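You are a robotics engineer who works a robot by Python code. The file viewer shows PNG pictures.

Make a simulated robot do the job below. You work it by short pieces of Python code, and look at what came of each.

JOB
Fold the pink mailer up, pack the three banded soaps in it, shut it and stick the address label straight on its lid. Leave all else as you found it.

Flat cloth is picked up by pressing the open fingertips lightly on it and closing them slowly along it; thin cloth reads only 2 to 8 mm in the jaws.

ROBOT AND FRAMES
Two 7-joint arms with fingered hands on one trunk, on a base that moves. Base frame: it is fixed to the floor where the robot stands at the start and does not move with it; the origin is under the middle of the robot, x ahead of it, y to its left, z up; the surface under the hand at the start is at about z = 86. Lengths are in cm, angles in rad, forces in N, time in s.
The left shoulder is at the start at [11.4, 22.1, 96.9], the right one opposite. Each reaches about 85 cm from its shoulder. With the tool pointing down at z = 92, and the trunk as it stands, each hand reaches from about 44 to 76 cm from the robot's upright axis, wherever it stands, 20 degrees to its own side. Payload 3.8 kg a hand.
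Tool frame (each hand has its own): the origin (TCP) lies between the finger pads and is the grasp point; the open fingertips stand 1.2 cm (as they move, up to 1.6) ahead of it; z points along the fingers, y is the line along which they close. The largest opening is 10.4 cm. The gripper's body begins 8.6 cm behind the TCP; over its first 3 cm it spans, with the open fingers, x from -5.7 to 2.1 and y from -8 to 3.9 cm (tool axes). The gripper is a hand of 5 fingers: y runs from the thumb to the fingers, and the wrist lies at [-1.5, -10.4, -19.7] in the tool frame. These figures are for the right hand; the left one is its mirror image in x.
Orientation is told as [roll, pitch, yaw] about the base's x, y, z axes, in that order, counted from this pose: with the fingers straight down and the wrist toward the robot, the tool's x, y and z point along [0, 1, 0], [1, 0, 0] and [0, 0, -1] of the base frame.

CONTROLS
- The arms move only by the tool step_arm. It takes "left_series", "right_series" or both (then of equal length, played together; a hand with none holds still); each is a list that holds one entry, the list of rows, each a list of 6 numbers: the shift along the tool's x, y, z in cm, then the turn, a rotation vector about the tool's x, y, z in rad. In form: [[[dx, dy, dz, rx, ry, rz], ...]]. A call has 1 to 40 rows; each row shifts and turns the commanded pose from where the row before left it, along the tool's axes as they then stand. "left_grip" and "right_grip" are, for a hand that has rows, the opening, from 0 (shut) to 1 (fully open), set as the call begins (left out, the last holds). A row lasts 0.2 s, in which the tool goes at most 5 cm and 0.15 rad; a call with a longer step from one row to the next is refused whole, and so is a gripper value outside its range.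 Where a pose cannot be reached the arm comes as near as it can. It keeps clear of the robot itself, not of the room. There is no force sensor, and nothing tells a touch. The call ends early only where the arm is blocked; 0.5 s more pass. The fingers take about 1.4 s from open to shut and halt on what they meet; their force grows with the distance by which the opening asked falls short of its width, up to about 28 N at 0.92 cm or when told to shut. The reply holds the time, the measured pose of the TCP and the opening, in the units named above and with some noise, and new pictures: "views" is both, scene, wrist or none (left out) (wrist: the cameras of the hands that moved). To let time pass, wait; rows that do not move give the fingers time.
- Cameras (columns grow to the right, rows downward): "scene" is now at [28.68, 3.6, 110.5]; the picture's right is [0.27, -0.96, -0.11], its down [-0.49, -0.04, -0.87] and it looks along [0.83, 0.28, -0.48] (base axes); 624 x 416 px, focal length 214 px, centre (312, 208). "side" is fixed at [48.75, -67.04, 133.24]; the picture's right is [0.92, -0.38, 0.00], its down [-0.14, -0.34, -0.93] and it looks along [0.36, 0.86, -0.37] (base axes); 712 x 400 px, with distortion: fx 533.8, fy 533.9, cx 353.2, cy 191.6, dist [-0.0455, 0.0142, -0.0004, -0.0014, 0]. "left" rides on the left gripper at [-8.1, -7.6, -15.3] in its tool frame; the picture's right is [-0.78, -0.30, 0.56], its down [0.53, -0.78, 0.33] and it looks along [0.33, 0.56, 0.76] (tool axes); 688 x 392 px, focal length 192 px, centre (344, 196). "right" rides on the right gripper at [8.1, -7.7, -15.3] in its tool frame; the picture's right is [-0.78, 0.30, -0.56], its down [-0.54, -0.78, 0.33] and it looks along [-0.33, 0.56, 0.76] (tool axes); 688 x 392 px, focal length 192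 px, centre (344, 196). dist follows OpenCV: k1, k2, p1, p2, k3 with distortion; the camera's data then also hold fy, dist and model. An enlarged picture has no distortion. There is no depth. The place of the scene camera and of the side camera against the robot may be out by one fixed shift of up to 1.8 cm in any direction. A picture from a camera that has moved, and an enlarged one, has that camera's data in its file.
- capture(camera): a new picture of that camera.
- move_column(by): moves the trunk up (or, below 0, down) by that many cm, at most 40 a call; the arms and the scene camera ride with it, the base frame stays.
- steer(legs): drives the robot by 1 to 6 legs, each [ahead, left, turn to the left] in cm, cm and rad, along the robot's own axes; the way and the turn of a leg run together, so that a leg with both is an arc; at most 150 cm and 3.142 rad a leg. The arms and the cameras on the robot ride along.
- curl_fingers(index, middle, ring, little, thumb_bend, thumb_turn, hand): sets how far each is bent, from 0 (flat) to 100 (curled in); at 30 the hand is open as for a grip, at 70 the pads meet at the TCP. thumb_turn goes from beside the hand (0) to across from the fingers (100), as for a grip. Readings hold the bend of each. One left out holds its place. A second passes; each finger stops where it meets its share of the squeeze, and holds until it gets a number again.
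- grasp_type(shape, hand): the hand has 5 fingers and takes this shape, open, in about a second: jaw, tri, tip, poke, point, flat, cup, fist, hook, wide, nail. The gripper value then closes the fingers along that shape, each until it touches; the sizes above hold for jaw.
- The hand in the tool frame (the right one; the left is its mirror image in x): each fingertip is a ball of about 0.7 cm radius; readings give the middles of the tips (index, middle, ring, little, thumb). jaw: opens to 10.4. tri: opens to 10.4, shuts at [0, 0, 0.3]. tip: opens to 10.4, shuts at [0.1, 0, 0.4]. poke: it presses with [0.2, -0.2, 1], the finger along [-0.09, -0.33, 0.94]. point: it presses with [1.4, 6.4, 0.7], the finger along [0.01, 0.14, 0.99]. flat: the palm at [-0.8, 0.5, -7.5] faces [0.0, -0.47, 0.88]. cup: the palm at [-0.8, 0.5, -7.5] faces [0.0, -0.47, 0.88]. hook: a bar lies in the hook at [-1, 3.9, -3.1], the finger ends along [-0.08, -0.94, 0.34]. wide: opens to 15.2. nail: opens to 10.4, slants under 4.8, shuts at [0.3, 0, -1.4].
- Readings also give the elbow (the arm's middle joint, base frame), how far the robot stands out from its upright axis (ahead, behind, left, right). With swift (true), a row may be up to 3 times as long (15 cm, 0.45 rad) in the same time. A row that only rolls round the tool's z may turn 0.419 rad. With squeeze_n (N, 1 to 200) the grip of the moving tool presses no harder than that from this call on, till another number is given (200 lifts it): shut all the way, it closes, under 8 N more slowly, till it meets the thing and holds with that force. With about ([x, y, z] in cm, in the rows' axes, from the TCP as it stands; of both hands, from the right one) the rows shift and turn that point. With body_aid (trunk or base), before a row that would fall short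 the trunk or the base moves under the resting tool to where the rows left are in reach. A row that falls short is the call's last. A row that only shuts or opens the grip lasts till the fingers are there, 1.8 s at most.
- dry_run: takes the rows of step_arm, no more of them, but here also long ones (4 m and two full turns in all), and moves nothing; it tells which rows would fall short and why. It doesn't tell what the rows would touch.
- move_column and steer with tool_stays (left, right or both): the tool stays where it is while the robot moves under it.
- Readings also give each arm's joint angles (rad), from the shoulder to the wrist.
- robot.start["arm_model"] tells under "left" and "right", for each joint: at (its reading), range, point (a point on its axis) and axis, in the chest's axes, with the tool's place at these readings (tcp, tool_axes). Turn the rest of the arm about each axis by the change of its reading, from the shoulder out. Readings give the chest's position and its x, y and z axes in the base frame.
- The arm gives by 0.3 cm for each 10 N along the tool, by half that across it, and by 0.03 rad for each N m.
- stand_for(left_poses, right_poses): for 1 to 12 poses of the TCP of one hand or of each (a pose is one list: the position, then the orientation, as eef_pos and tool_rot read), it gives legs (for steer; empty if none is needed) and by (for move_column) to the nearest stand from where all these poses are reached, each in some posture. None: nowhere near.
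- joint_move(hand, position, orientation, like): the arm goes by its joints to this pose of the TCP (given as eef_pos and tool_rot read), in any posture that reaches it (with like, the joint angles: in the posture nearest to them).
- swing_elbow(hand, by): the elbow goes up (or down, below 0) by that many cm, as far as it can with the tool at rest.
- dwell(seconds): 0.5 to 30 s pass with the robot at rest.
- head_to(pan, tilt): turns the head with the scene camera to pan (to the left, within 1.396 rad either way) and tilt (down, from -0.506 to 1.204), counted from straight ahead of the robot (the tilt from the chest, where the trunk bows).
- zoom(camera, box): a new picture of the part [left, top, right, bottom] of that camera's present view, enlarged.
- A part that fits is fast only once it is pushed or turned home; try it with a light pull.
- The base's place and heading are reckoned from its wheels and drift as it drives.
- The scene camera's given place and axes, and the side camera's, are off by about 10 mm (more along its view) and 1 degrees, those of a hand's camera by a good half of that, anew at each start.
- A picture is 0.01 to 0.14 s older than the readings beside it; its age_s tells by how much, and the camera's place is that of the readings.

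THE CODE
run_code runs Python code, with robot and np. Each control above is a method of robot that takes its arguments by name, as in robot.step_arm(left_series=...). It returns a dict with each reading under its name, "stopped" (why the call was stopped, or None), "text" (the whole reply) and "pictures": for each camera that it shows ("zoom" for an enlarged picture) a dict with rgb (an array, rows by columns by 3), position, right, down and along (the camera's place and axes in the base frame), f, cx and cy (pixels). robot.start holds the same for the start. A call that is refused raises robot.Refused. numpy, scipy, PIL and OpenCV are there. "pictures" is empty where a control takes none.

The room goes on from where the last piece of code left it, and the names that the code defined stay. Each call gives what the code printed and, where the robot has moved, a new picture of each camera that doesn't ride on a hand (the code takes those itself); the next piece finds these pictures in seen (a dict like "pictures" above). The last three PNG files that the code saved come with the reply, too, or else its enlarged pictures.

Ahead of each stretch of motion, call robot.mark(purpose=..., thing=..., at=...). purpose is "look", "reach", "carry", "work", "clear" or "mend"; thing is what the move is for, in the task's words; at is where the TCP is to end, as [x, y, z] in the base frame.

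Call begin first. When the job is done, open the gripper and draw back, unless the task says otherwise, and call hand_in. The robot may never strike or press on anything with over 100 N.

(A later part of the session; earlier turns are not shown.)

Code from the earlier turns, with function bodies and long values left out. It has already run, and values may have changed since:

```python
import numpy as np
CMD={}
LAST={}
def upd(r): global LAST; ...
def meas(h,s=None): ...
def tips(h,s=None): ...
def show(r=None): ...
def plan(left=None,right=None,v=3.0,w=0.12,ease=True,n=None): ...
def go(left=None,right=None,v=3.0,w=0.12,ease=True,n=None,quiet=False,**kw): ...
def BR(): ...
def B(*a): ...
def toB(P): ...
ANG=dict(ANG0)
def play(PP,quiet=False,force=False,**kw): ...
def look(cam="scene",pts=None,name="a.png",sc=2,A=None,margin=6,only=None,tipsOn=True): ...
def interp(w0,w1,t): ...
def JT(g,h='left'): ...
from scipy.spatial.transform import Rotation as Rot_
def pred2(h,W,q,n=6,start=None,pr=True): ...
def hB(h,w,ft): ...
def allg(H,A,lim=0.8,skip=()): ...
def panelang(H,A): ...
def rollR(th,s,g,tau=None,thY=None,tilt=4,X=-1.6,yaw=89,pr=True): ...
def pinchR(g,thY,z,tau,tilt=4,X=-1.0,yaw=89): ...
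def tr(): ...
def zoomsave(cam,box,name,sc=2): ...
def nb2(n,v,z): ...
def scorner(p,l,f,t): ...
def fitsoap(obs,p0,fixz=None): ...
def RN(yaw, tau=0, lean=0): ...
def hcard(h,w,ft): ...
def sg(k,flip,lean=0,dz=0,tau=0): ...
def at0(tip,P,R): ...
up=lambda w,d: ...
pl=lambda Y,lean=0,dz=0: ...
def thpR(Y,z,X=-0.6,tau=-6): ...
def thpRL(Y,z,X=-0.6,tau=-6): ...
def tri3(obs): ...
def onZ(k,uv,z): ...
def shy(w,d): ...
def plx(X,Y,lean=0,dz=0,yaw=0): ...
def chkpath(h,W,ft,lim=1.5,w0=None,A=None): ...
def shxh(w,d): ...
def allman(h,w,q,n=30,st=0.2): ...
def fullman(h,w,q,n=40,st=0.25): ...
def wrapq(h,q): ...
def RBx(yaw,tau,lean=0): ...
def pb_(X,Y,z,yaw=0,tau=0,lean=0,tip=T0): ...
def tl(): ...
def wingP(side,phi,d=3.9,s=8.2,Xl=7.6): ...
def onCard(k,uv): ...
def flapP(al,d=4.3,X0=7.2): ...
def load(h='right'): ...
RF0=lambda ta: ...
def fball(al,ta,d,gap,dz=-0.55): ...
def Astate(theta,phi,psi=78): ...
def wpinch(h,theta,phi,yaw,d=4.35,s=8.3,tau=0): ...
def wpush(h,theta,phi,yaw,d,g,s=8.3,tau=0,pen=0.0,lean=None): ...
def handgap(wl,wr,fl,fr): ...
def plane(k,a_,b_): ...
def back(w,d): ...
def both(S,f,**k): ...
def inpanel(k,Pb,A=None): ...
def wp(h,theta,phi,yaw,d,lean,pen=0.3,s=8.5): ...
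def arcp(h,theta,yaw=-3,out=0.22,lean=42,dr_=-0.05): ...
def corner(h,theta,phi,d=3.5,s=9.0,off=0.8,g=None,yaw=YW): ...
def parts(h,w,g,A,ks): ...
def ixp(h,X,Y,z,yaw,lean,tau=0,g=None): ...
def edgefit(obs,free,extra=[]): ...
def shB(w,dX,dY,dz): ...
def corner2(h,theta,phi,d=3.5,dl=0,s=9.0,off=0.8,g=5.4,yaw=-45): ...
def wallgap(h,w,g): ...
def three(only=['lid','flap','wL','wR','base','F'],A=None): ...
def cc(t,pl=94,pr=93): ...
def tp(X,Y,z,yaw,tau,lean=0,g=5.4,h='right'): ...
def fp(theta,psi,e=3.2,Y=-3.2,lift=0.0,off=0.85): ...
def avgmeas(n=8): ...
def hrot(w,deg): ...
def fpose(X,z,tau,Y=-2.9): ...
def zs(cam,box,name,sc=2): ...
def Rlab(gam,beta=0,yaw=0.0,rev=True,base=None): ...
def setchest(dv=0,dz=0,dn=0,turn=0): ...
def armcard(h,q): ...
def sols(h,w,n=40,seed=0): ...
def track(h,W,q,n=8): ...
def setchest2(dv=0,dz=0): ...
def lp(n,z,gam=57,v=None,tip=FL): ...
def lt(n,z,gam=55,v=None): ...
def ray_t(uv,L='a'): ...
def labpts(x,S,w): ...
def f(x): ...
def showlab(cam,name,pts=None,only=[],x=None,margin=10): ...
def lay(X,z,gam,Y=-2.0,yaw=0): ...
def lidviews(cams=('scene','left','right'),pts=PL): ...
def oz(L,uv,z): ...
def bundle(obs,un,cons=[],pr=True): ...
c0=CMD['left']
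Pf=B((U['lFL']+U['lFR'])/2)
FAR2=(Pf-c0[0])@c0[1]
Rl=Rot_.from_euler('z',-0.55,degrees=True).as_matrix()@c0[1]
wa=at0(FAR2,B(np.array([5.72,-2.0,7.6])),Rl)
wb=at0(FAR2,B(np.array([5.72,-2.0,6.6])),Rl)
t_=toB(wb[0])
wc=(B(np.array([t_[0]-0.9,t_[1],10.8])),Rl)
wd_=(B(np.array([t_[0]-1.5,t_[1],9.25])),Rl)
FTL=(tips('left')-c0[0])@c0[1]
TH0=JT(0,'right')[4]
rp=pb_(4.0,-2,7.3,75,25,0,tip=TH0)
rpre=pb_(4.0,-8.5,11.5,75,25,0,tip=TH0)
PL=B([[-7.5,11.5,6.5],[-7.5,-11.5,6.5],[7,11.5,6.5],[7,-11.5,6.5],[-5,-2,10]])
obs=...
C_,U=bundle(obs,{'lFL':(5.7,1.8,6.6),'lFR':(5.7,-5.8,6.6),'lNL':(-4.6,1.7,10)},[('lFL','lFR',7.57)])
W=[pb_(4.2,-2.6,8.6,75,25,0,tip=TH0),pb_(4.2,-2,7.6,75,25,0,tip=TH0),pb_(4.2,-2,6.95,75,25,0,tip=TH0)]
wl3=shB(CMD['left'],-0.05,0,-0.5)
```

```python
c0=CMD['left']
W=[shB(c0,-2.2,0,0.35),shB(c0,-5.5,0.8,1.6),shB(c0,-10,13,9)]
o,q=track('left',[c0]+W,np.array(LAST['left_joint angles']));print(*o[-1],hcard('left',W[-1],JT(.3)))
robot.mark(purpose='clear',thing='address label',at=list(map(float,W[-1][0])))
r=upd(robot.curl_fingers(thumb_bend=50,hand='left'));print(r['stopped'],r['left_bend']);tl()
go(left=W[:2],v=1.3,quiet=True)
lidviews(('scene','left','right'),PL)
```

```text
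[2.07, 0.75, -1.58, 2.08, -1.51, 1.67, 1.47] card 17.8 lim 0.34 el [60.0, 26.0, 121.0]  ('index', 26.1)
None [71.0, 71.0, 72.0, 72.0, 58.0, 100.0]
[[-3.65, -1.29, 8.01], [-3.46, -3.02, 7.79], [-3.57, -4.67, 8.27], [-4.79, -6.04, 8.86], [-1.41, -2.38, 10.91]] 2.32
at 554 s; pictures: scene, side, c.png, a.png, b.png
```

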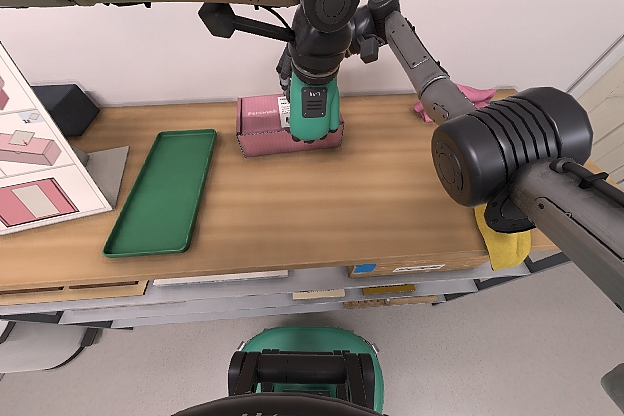

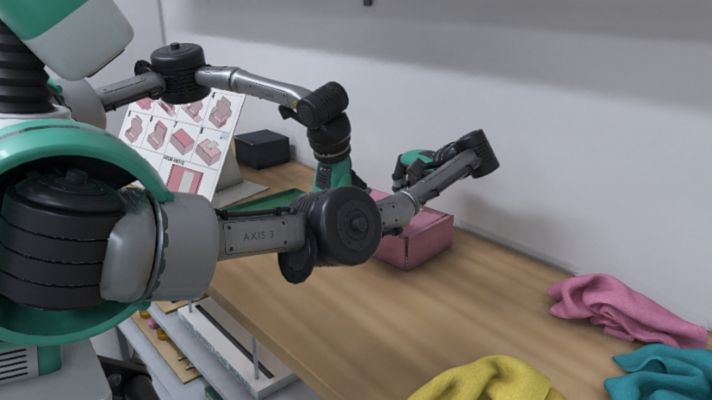

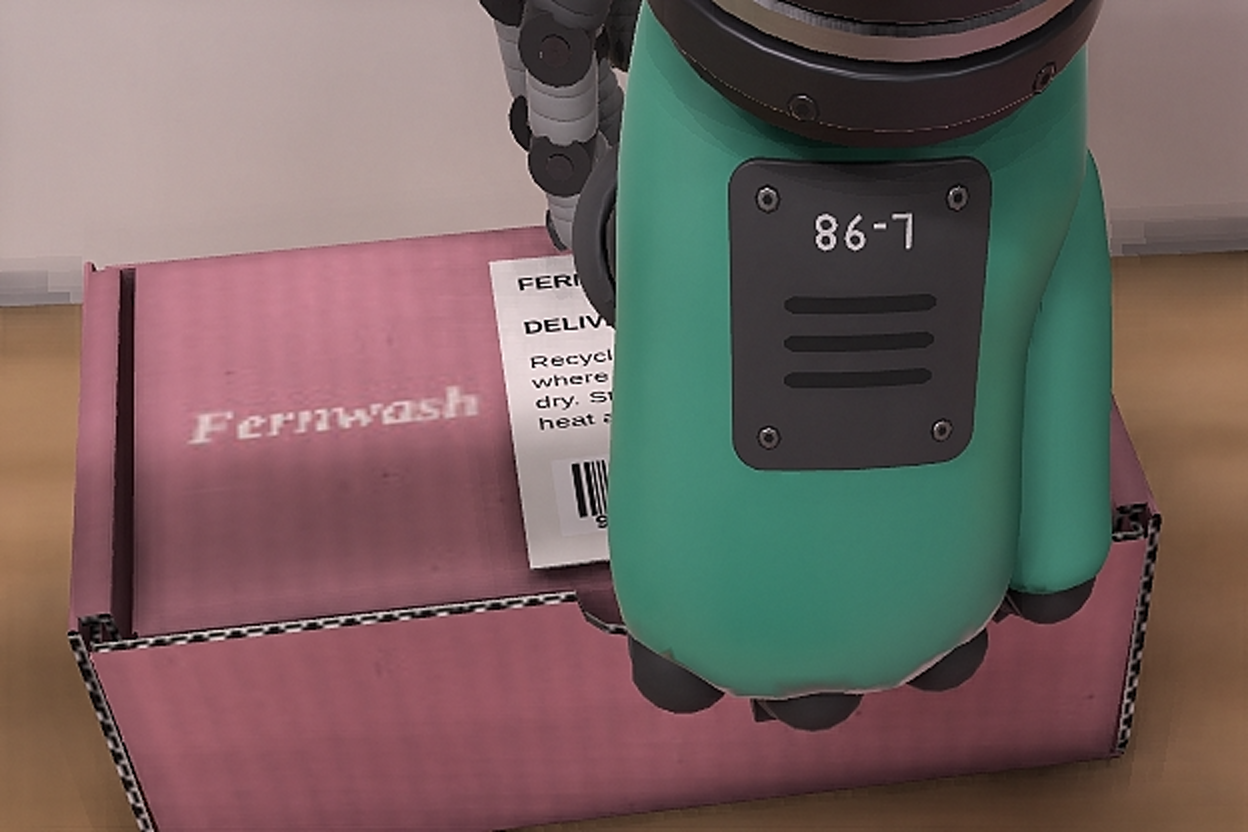

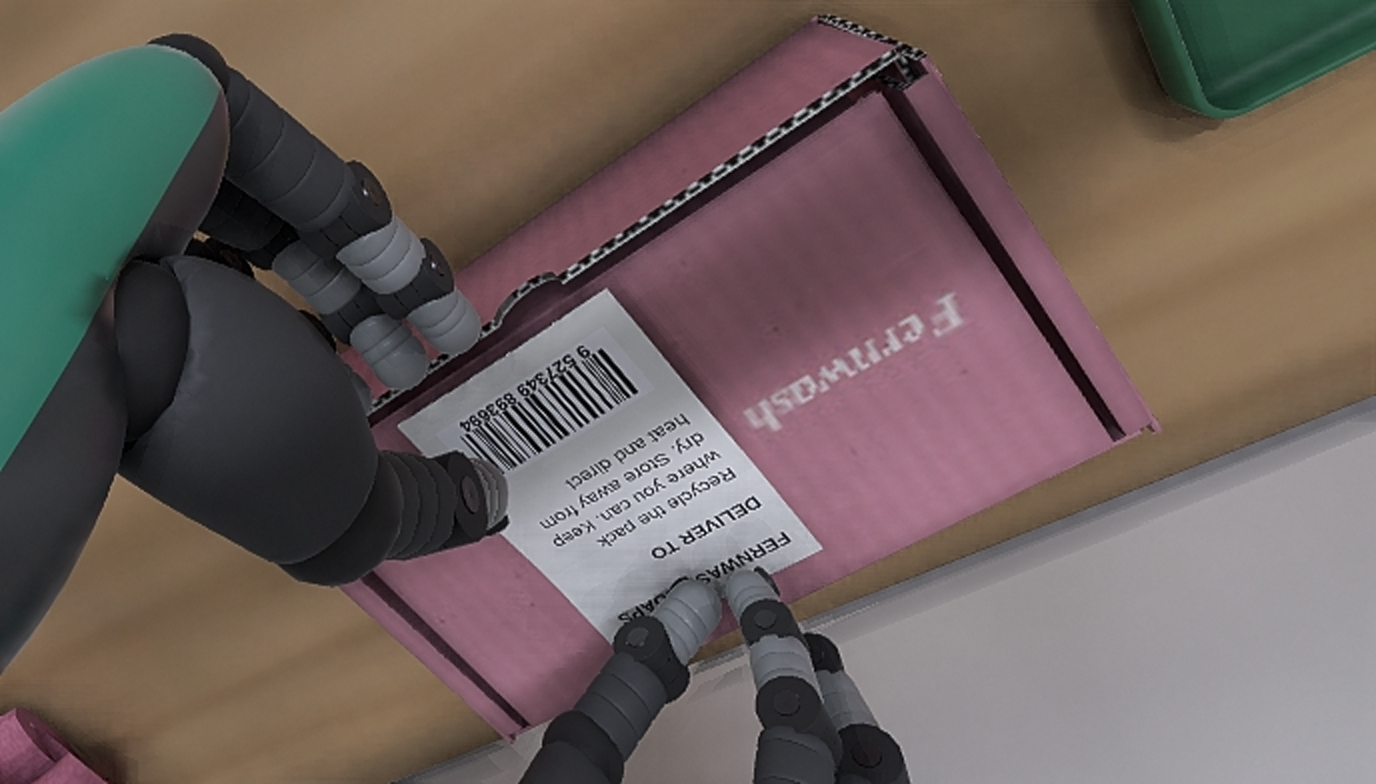

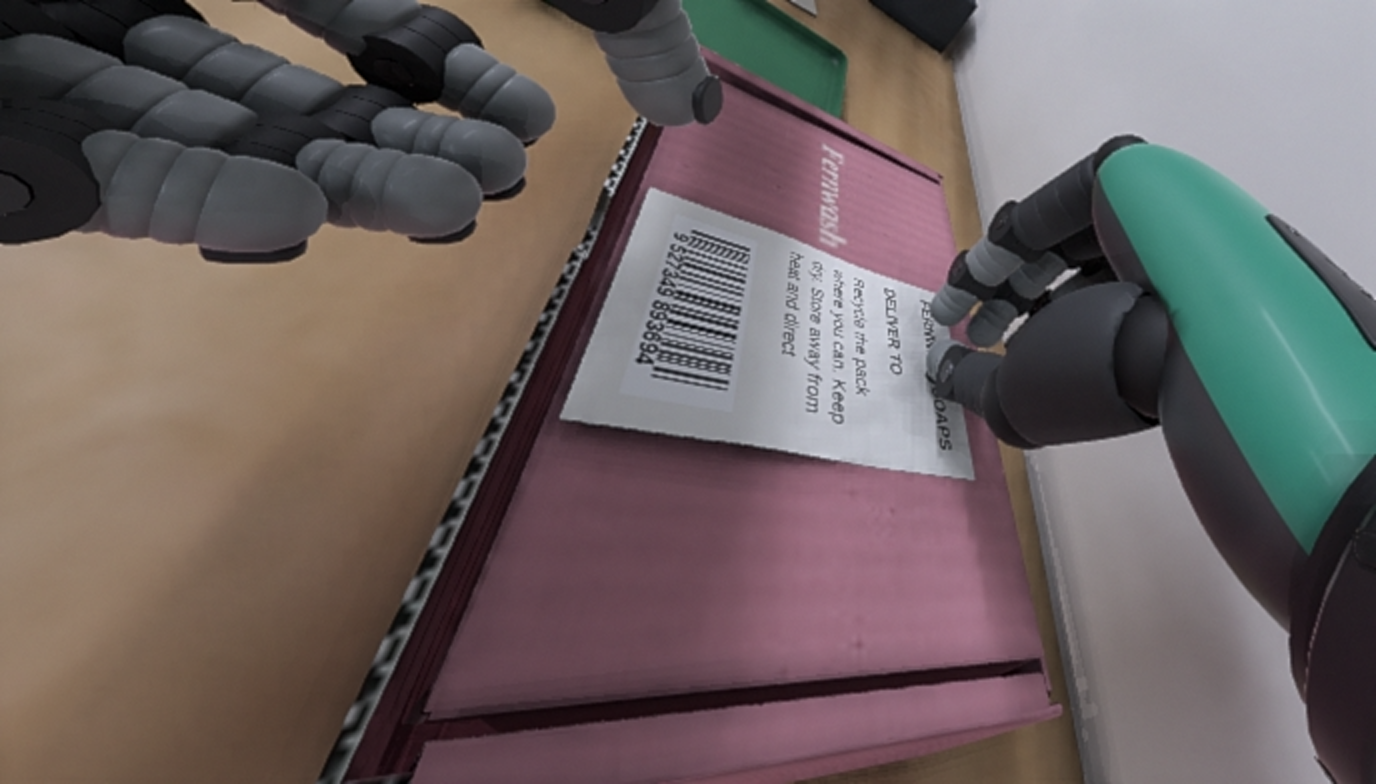

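```python
obs=[('a',(1113,442),'BL'),('a',(521,729),'BR'),('a',(878,94),'FL'),('a',(895,50),'TL'),('b',(1041,675),'BR'),('b',(938,184),'BL'),('b',(426,713),'FR'),
('c',(135,267),'BL'),('c',(93,648),'TL'),('c',(1143,535),'TR'),('c',(577,597),'nL'),
('a',(824,549),'lFL'),('c',(488,262),'lFL'),('b',(974,480),'lFR'),('a',(608,288),'lNL'),('c',(531,569),'lNL'),('b',(650,187),'lNL'),('a',(396,425),'lNR'),('b',(559,419),'lNR')]
C_,U=bundle(obs,{'lFL':(5.3,1.8,6.6),'lFR':(5.3,-5.8,6.6),'lNL':(-6,1.7,6.6),'lNR':(-6,-5.8,6.6)},[('lFL','lFR',7.57),('lNL','lNR',7.57),('lFR','lNR',11.4)])
tr();print(load('right'))
PB=B([[-7,2.5,6.5],[-7,-6.5,6.5],[7,2.5,6.5],[7,-6.5,6.5]])
look('right',B([[-7,-3,6.5],[-7,-7,6.5],[7,-3,6.5],[7,-7,6.5]]),'e.png',2,only=[],tipsOn=False,margin=2)
look('left',PB,'f.png',2,only=[],tipsOn=False,margin=2)
```

```text
{'a': [0.01, 0.22, -0.23], 'b': [0.18, -0.24, -0.27], 'c': [0.11, -0.03, -0.19]} rms 0.88
{'lFL': [5.13, 2.08, 6.72], 'lFR': [5.38, -5.45, 6.47], 'lNL': [-5.99, 2.01, 6.5], 'lNR': [-6.0, -5.54, 6.48]}
[[4.15, -0.19, 7.95], [5.75, -0.53, 7.91], [7.26, -1.13, 8.15], [8.57, -1.85, 9.42], [4.24, -2.12, 7.24]] 0.43
(array([-0.03,  0.3 , -0.26]), array([ 6., 13., 16.]))
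at 554 s; pictures: e.png, f.png
```

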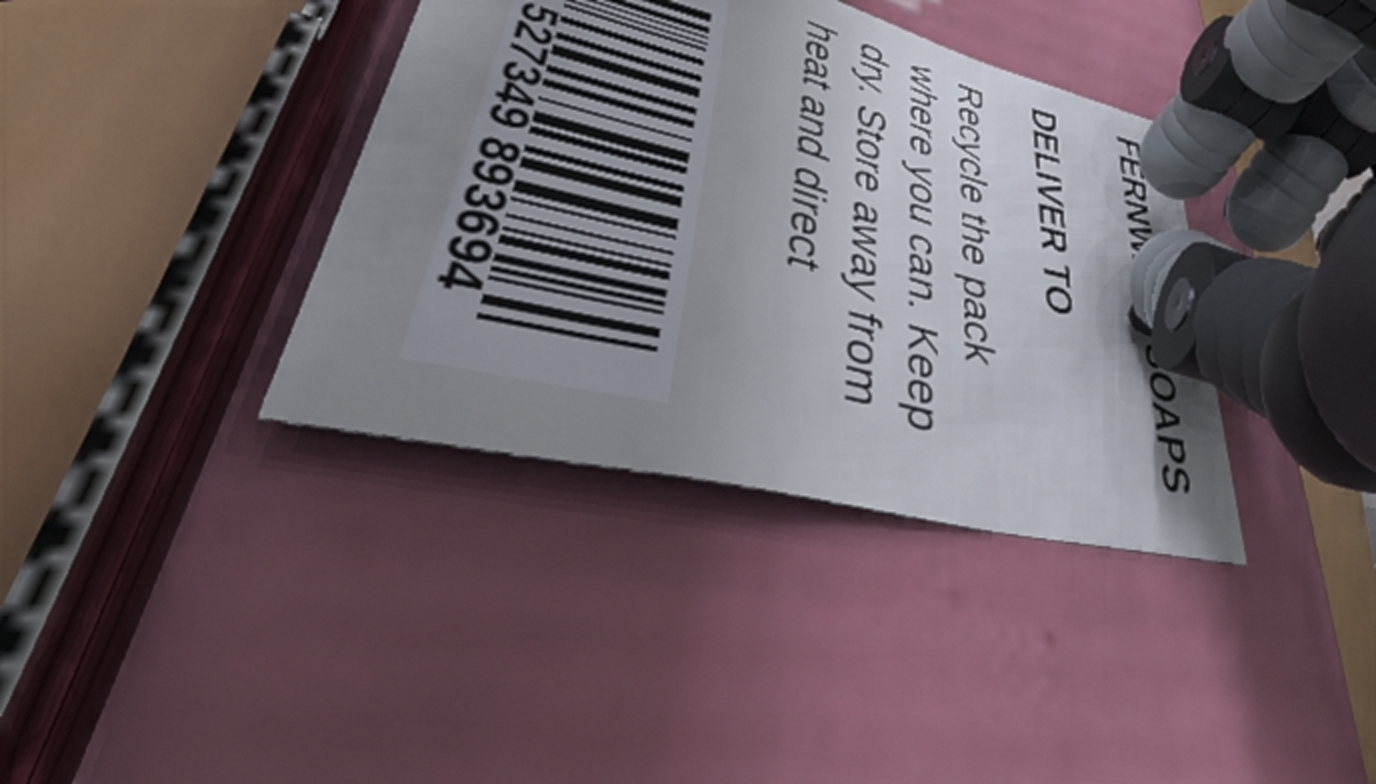

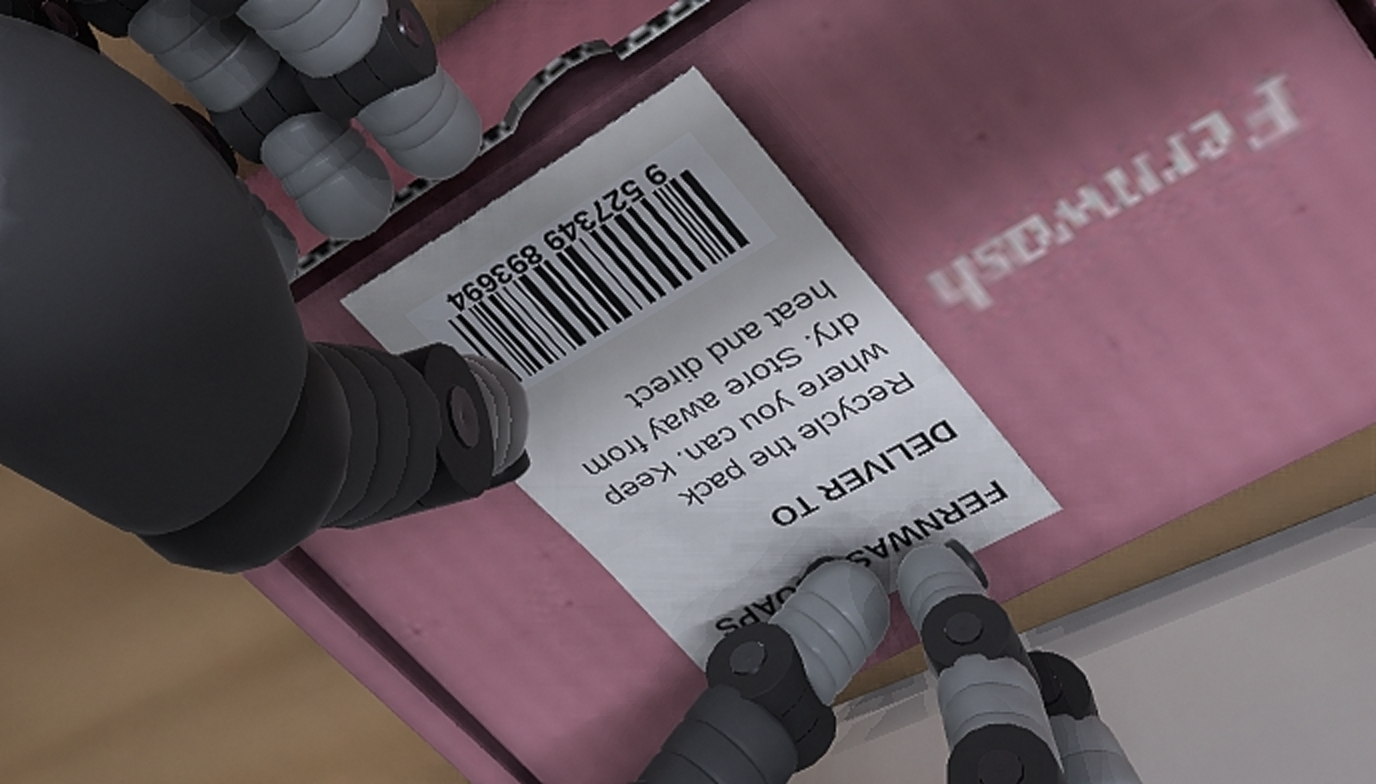

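```python
FW=JT(3.5/10.4,'right');FW[:,0]=[0.48,-1.09,-2.73,-4.16,-0.03];FW[:,2]=[0.43,0.35,-0.06,-1.17,0.38]
def lidz(X): return 6.0+(X+6.25)/12.7*0.43
def st(X,Y,h): return at0(FW[1],B(np.array([X,Y,lidz(X)+0.72+h])),RBx(0,-8,-8.7))
c0=CMD['right'];up1=shB(c0,0,0,2.0)
WR=[up1,at0(FW[1],B(np.array([3.6,-3.2,9.6])),interp(c0,st(3.6,-3.1,1),0.6)[1]),st(3.6,-3.1,1.0)]
wlp=shB(CMD['left'],-5,17,8)
o,q=track('left',[CMD['left'],wlp],np.array(LAST['left_joint angles']));print(*o[-1],hcard('left',wlp,JT(.3)))
q=pred2('right',WR+[st(-4.2,-0.4,0)],np.array(LAST['right_joint angles']))
PP=plan(left=[wlp,wlp,wlp],right=WR,v=3.5,w=0.14)
print(len(PP['left']),[handgap(a_,b_,JT(.3),FW)[0] for a_,b_ in zip(PP['left'],PP['right'])])
print(handgap(wlp,st(-4.2,-0.4,0),JT(.3),FW),toB(st(-2,-0.4,0)[0]+FW@st(0,0,0)[1].T).round(2))
```

```text
[2.08, 0.92, -1.57, 2.17, -1.5, 1.69, 1.39] card 17.7 lim 0.32 el [57.0, 30.0, 120.0]  ('index', 21.7)
0 el [ 61.1 -34.6 106.2] wr [ 93.7 -31.1 109.4] [ 1.39 -0.   -0.42  0.56  1.43 -1.38 -1.25] clr [9.  9.  9.  7.9] 
1 el [ 58. -40. 100.] wr [ 84.7 -26.9 114.1] [ 1.16  0.21 -0.61  1.34  0.92 -1.33  0.03] clr [9.  7.8 9.  9. ] 
2 el [ 59.9 -35.9 102.7] wr [ 85.2 -19.3 115.9] [ 1.28  0.07 -0.73  1.21  0.62 -1.55  0.59] clr [9.  8.1 9.  9. ] 
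3 el [ 57.4 -38.   98.3] wr [ 77.2 -17.2 114.6] [ 1.11  0.15 -0.77  1.61  0.58 -1.69  0.77] clr [9.  6.1 9.  9. ] 
12 [8.8, 8.7, 8.4, 8.1, 8.0, 8.1, 8.4, 9.0, 10.0, 11.1, 11.7, 12.0]
(6.2, 'palm') [[-1.98  1.16  7.02]
 [-2.   -0.4   6.86]
 [-1.88 -2.08  7.01]
 [-1.73 -3.66  7.87]
 [-6.93  0.65  7.69]]
at 554 s; pictures: none, as the robot has not moved
```

```python
wlp=shB(CMD['left'],-5,20,8)
robot.mark(purpose='work',thing='press the address label onto the lid',at=list(map(float,st(3.6,-3.1,0)[0])))
go(left=[wlp],right=WR[:1]+[shB(up1,0,0,0.2)],v=4.0,quiet=True,left_grip=0.45)
go(right=WR[1:],v=3.0,w=0.14,quiet=True,right_grip=3.5/15.2)
pm,Rm=meas('right');print(((tips('right')-pm)@Rm).round(2))
lidviews(('scene',),PL)
go(right=[st(3.6,-3.1,-0.3)],v=0.7,quiet=True)
def avgload(h='right',n=8):
    A_=avgmeas(n)[h];e=(A_[0]-CMD[h][0]);return (e@BR()).round(2)
print(avgload());tr()
lidviews(('right',),PB)
```

```text
[[ 0.57  2.42  0.41]
 [-1.15  2.34  0.35]
 [-2.74  2.54 -0.03]
 [-4.21  2.72 -1.21]
 [ 0.1  -2.65  0.31]]
[0.04 0.01 0.22]
[[3.64, -1.44, 7.17], [3.48, -3.19, 7.09], [3.75, -4.78, 7.1], [4.06, -6.41, 8.02], [-1.38, -1.93, 7.89]] 3.54
at 561 s; pictures: scene, side, c.png, b.png
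```

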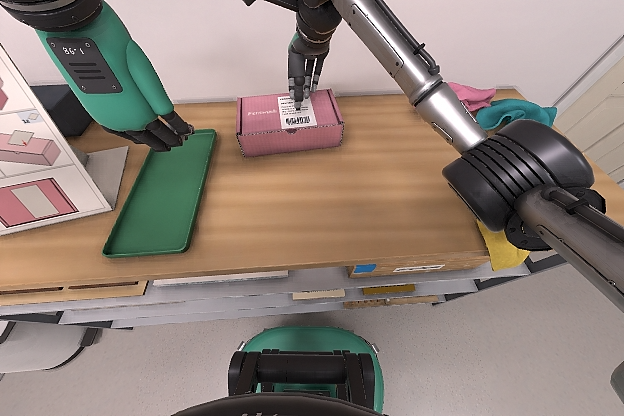

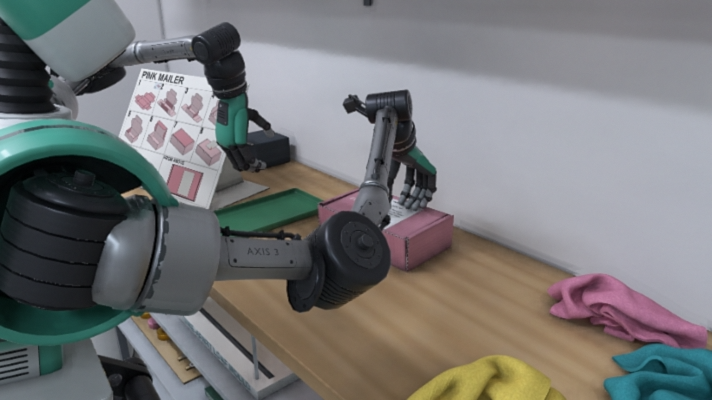

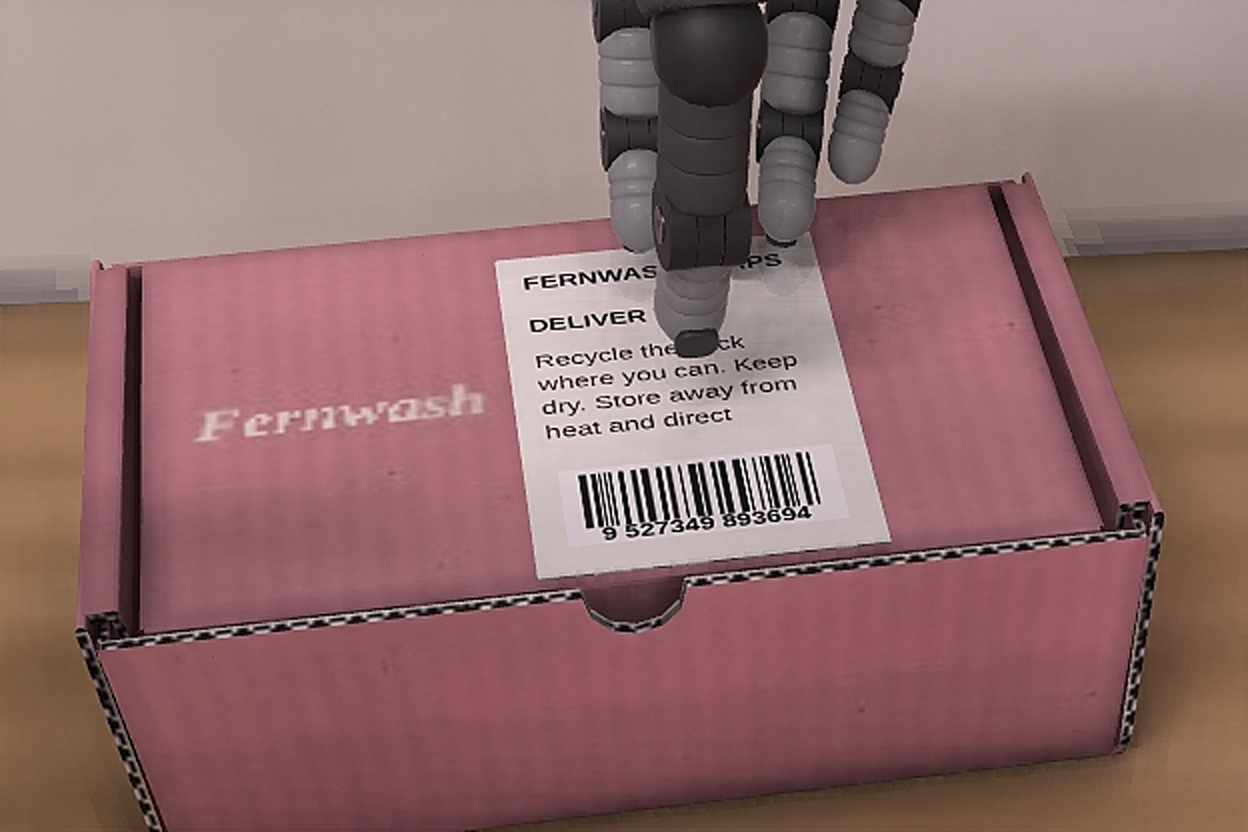

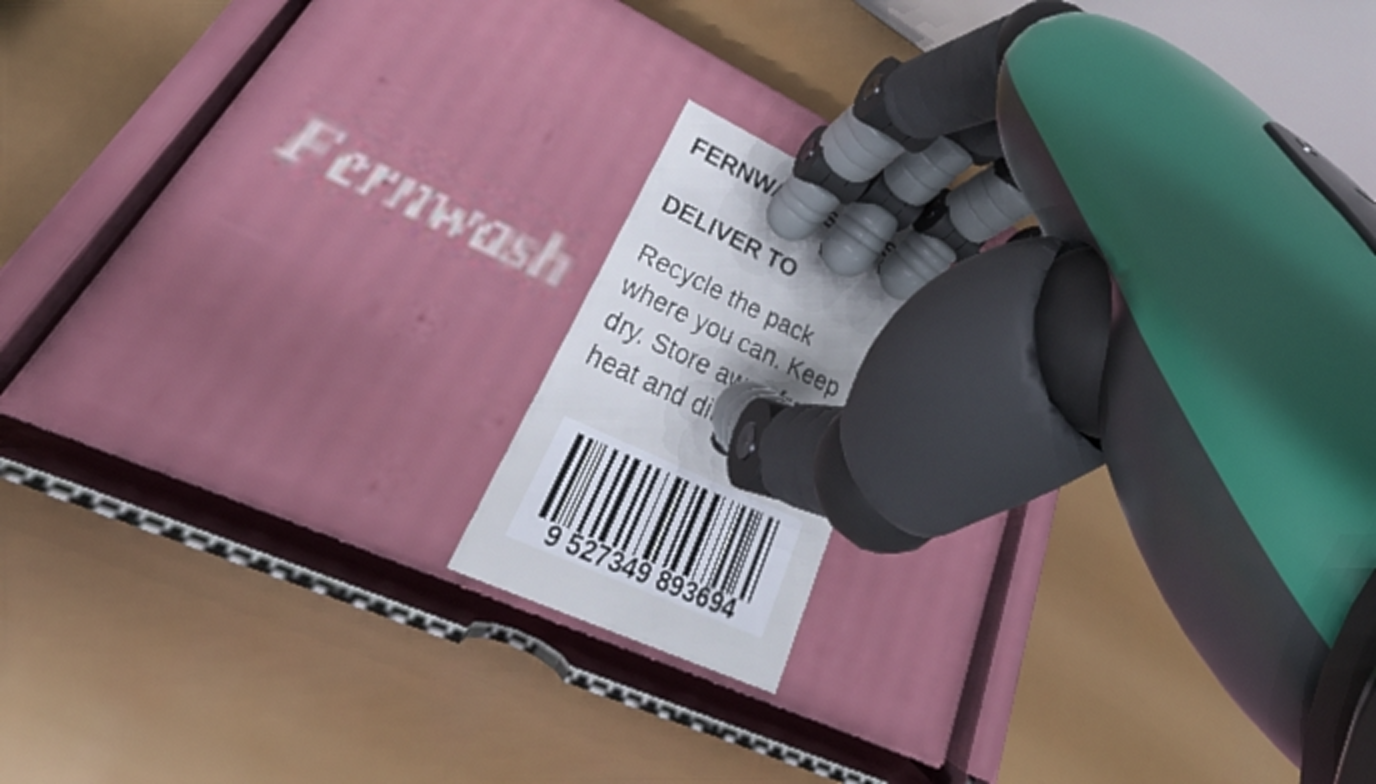

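```python
go(right=[st(3.6,-3.1,-0.52)],v=0.5,quiet=True);print(avgload(n=5))
prev=(3.6,-3.1)
for X_,Y_ in [(3.6,-0.3),(-0.3,-0.3),(-0.3,-3.1),(-4.3,-3.1),(-4.3,-0.3)]:
    robot.mark(purpose='work',thing='press the address label onto the lid',at=list(map(float,st(X_,Y_,-0.5)[0])))
    PPr=[st(*prev,0.7),st((prev[0]+X_)/2,(prev[1]+Y_)/2,1.1),st(X_,Y_,0.7),st(X_,Y_,0.0),st(X_,Y_,-0.52),st(X_,Y_,-0.52)]
    play({'right':PPr},quiet=True);e=avgload(n=5);print((X_,Y_),e,toB(tips('right'))[:3,2].round(2));prev=(X_,Y_)
    if e[2]>0.7: break
lidviews(('scene','right'),PL)
```

```text
[0.05 0.   0.4 ]
(3.6, -0.3) [0.17 0.15 0.42] [7.17 7.08 7.09]
(-0.3, -0.3) [ 0.15 -0.06  0.44] [7.05 6.96 6.98]
(-0.3, -3.1) [ 0.19 -0.1   0.51] [7.12 6.93 7.06]
(-4.3, -3.1) [0.12 0.05 0.43] [6.91 6.71 6.83]
(-4.3, -0.3) [ 0.04 -0.11  0.47] [6.94 6.81 6.86]
at 569 s; pictures: scene, side, c.png, b.png
```

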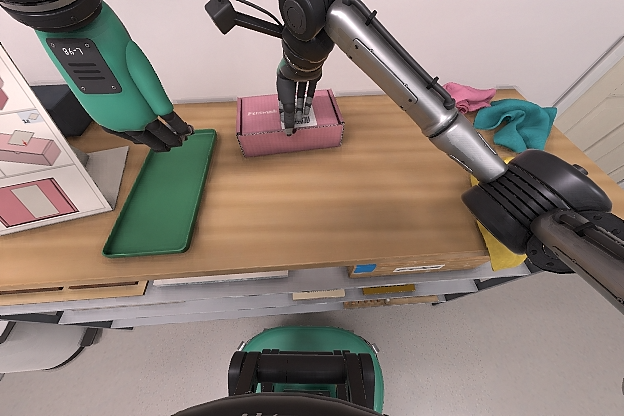

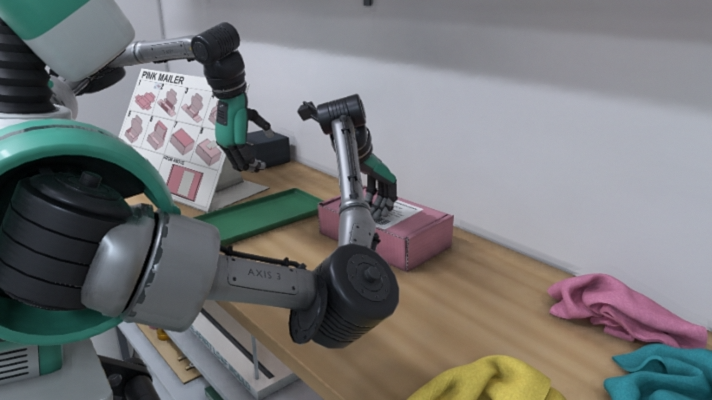

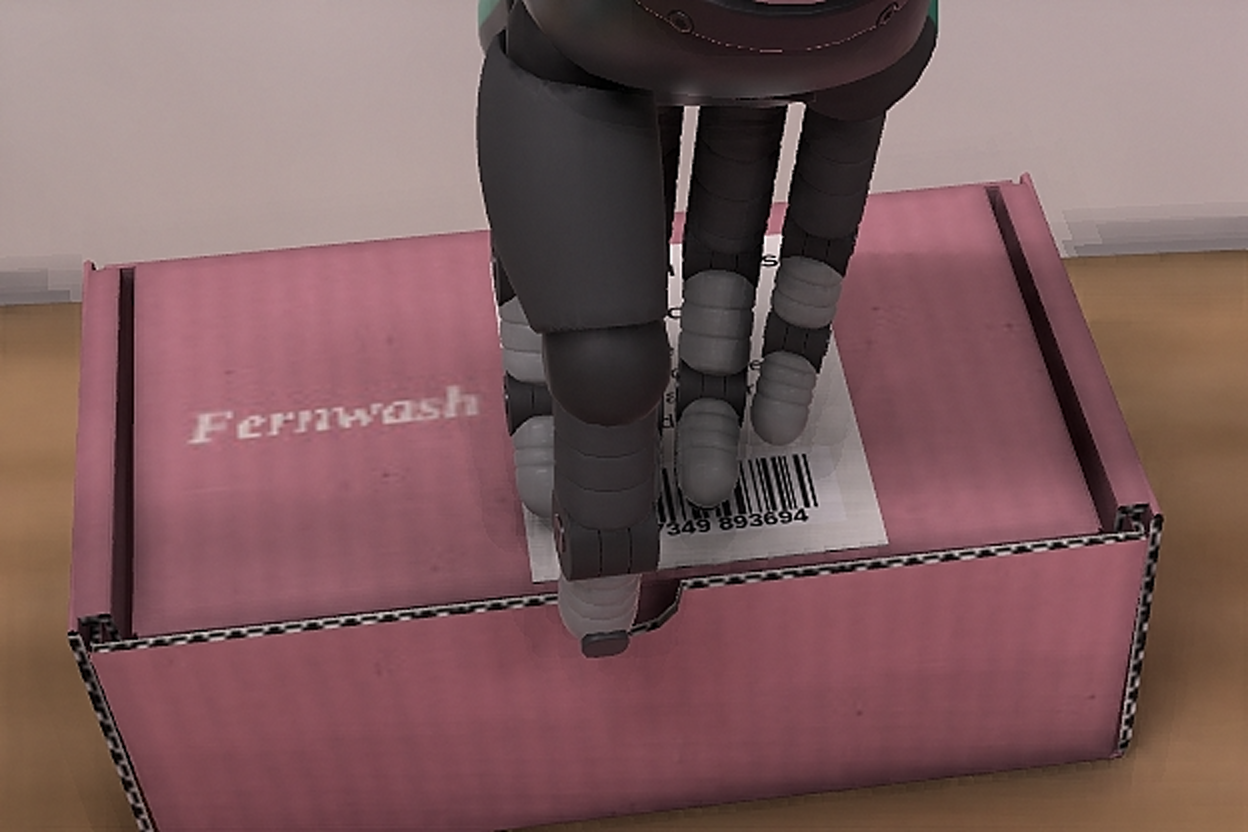

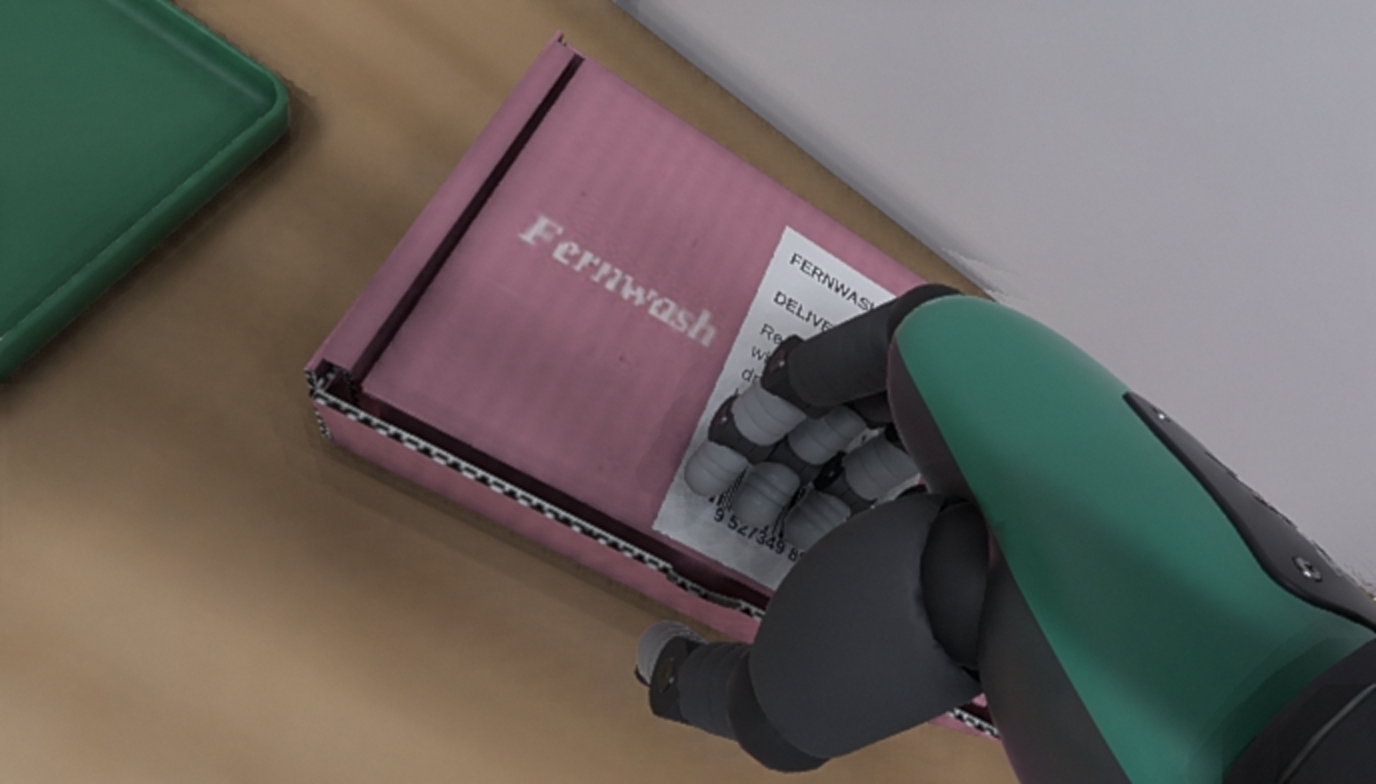

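```python
robot.mark(purpose='work',thing='check with a light rub that the address label holds',at=list(map(float,st(-3.7,-0.3,-0.15)[0])))
play({'right':[st(-4.3,-0.3,-0.17),st(-4.3,-0.3,-0.17),st(-4.0,-0.3,-0.17),st(-3.65,-0.3,-0.17)]},quiet=True)
print(avgload(n=6));tr()
lidviews(('scene','right'),PL)
```

```text
[-0.12  0.11 -0.  ]
[[-3.78, 1.45, 6.82], [-4.15, -0.28, 6.74], [-3.74, -1.86, 6.77], [-3.36, -3.51, 7.69], [-8.79, 0.98, 7.56]] 3.45
at 571 s; pictures: scene, side, c.png, b.png
```

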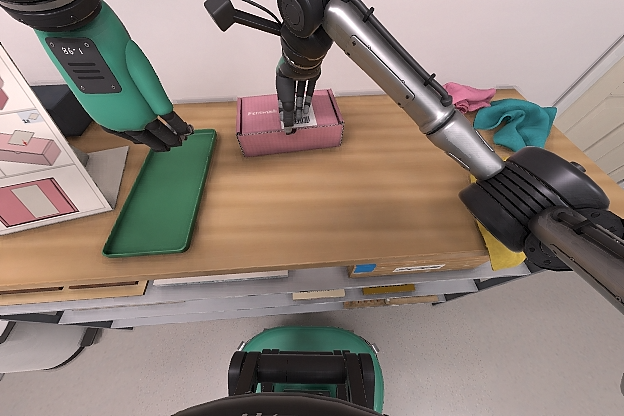

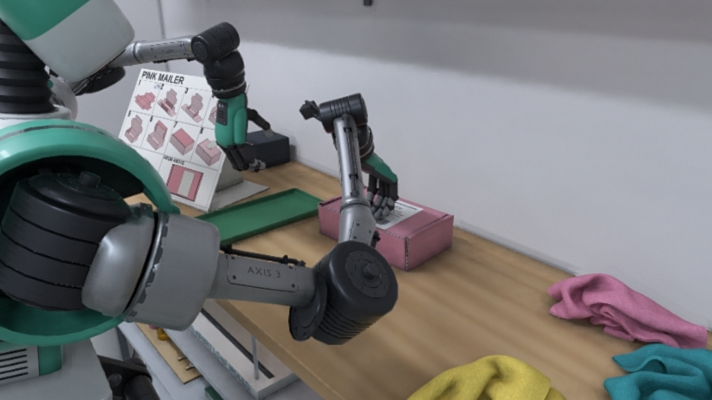

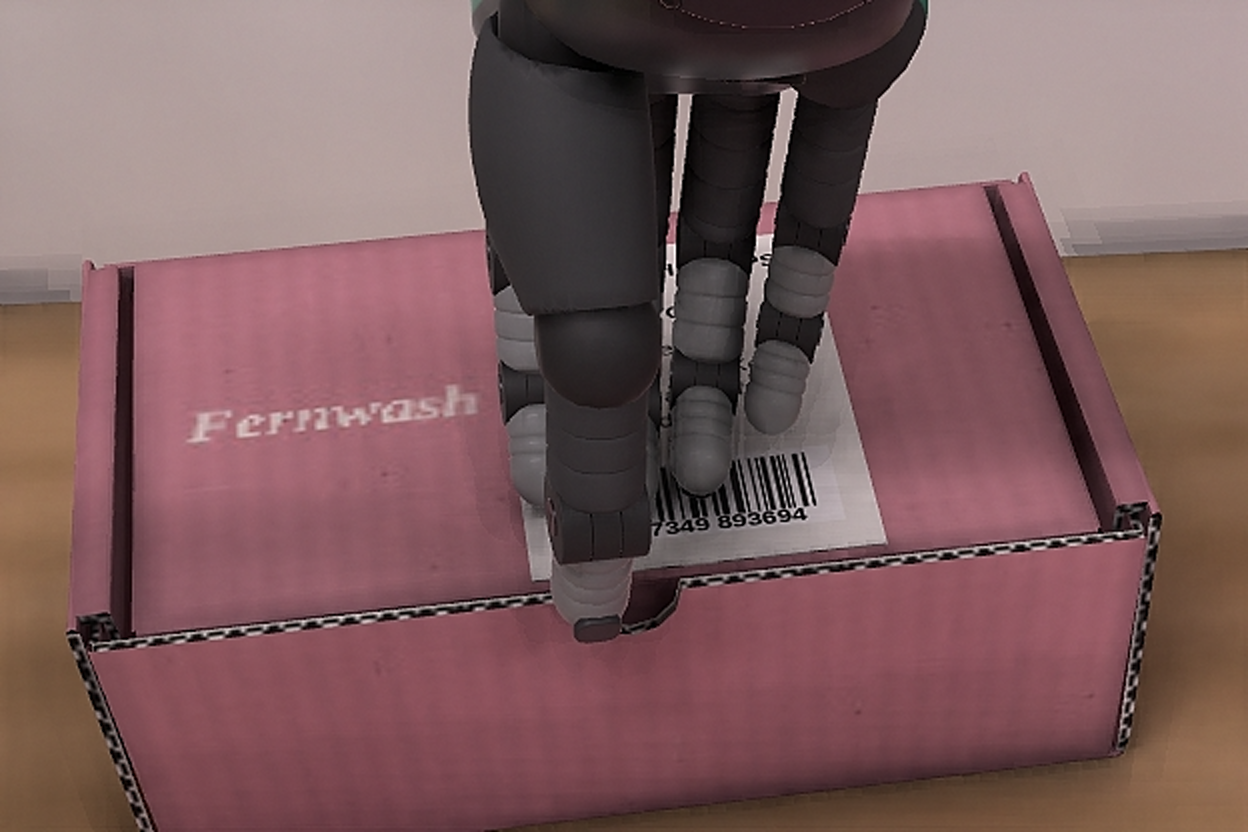

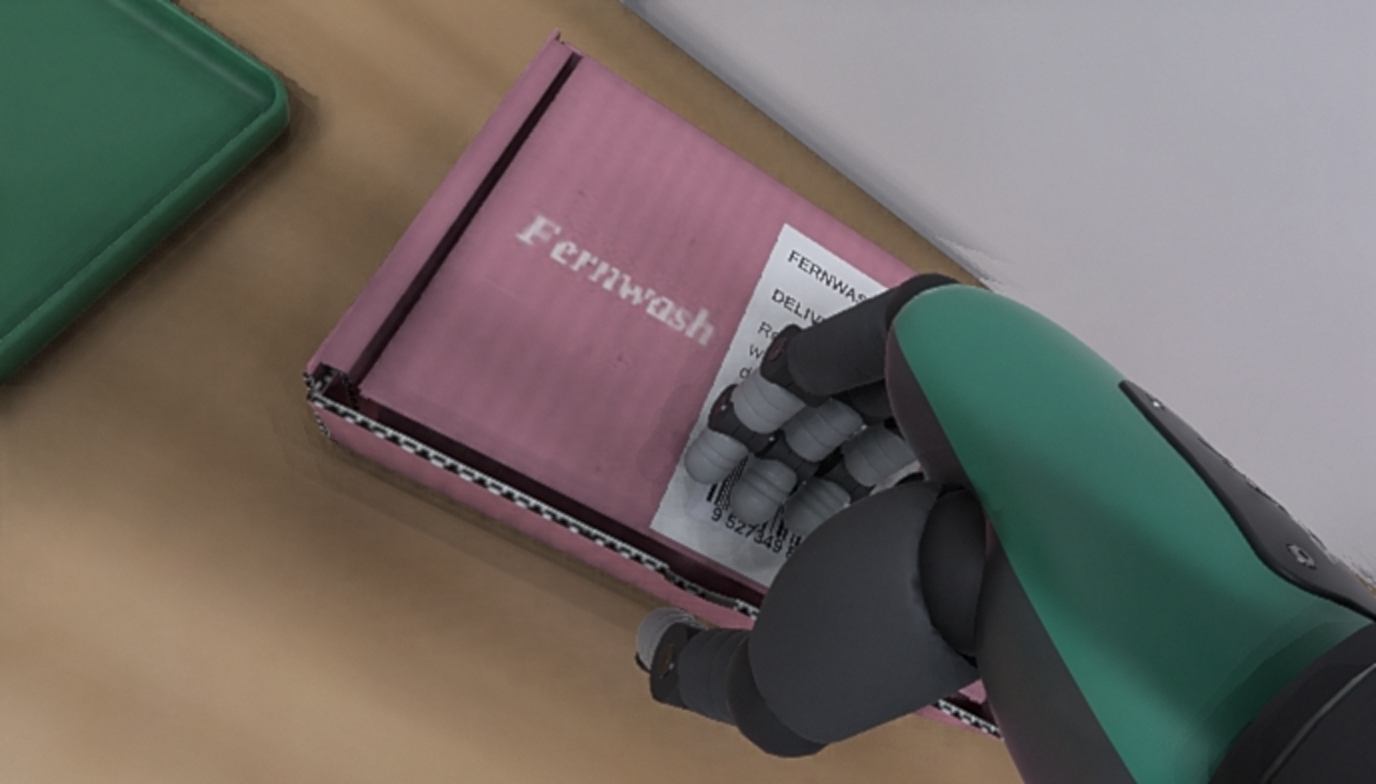

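```python
w1=st(-3.7,-0.3,2.5);w2=pb_(-12,-19,19,5,8,0)
pred2('right',[w1,w2],np.array(LAST['right_joint angles']))
wl=shB(CMD['left'],-2,0,3);o,q=track('left',[CMD['left'],wl],np.array(LAST['left_joint angles']));print(*o[-1],hcard('left',wl,JT(1)))
robot.mark(purpose='clear',thing='finished pink mailer',at=list(map(float,w2[0])))
go(right=[w1],v=2.0,quiet=True)
go(right=[w2],left=[wl],v=3.5,quiet=True,right_grip=0.75,left_grip=1.0)
show()
lidviews(('scene','right'),B([[-8,12,0],[-8,-12,0],[7,12,7],[7,-12,7]]))
look('side',B([[-8,12,0],[-8,-12,0],[7,12,7],[7,-12,7]]),'d.png',2,only=[],tipsOn=False)
```

```text
0 el [ 59.  -39.6 101.9] wr [ 77.7 -17.1 117.1] [ 1.25  0.21 -0.87  1.58  0.73 -1.66  0.85] clr [9.  8.7 9.  9. ] 
1 el [ 50.2 -54.7 103.4] wr [ 67.9 -35.8 123.8] [ 1.13  0.79 -0.54  2.08  0.93 -1.62  0.57] clr [9. 9. 9. 9.] 
[2.14, 1.03, -1.51, 2.24, -1.41, 1.76, 1.36] card 22.8 lim 0.25 el [55.0, 33.0, 121.0]  ('index', 20.2)
t 573.6 stopped: None
left [68.6, 27.01, 107.48] [-0.084, 0.909, -2.835] err [ 0.16  0.04 -0.3 ] gap 10.07 bend [31.0, 30.0, 30.0, 30.0, 32.0, 98.0] elbow [42.14, 47.25, 120.67] q [2.16, 1.03, -1.53, 2.24, -1.41, 1.75, 1.36]
right [86.61, -6.48, 105.75] [0.005, -0.14, 0.47] err [0.12 0.06 0.02] gap 11.42 bend [29.0, 28.0, 27.0, 26.0, 38.0, 97.0] elbow [64.44, -37.06, 103.04] q [1.13, 0.78, -0.53, 2.07, 0.92, -1.63, 0.57]
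at 574 s; pictures: scene, side, c.png, b.png, d.png
```

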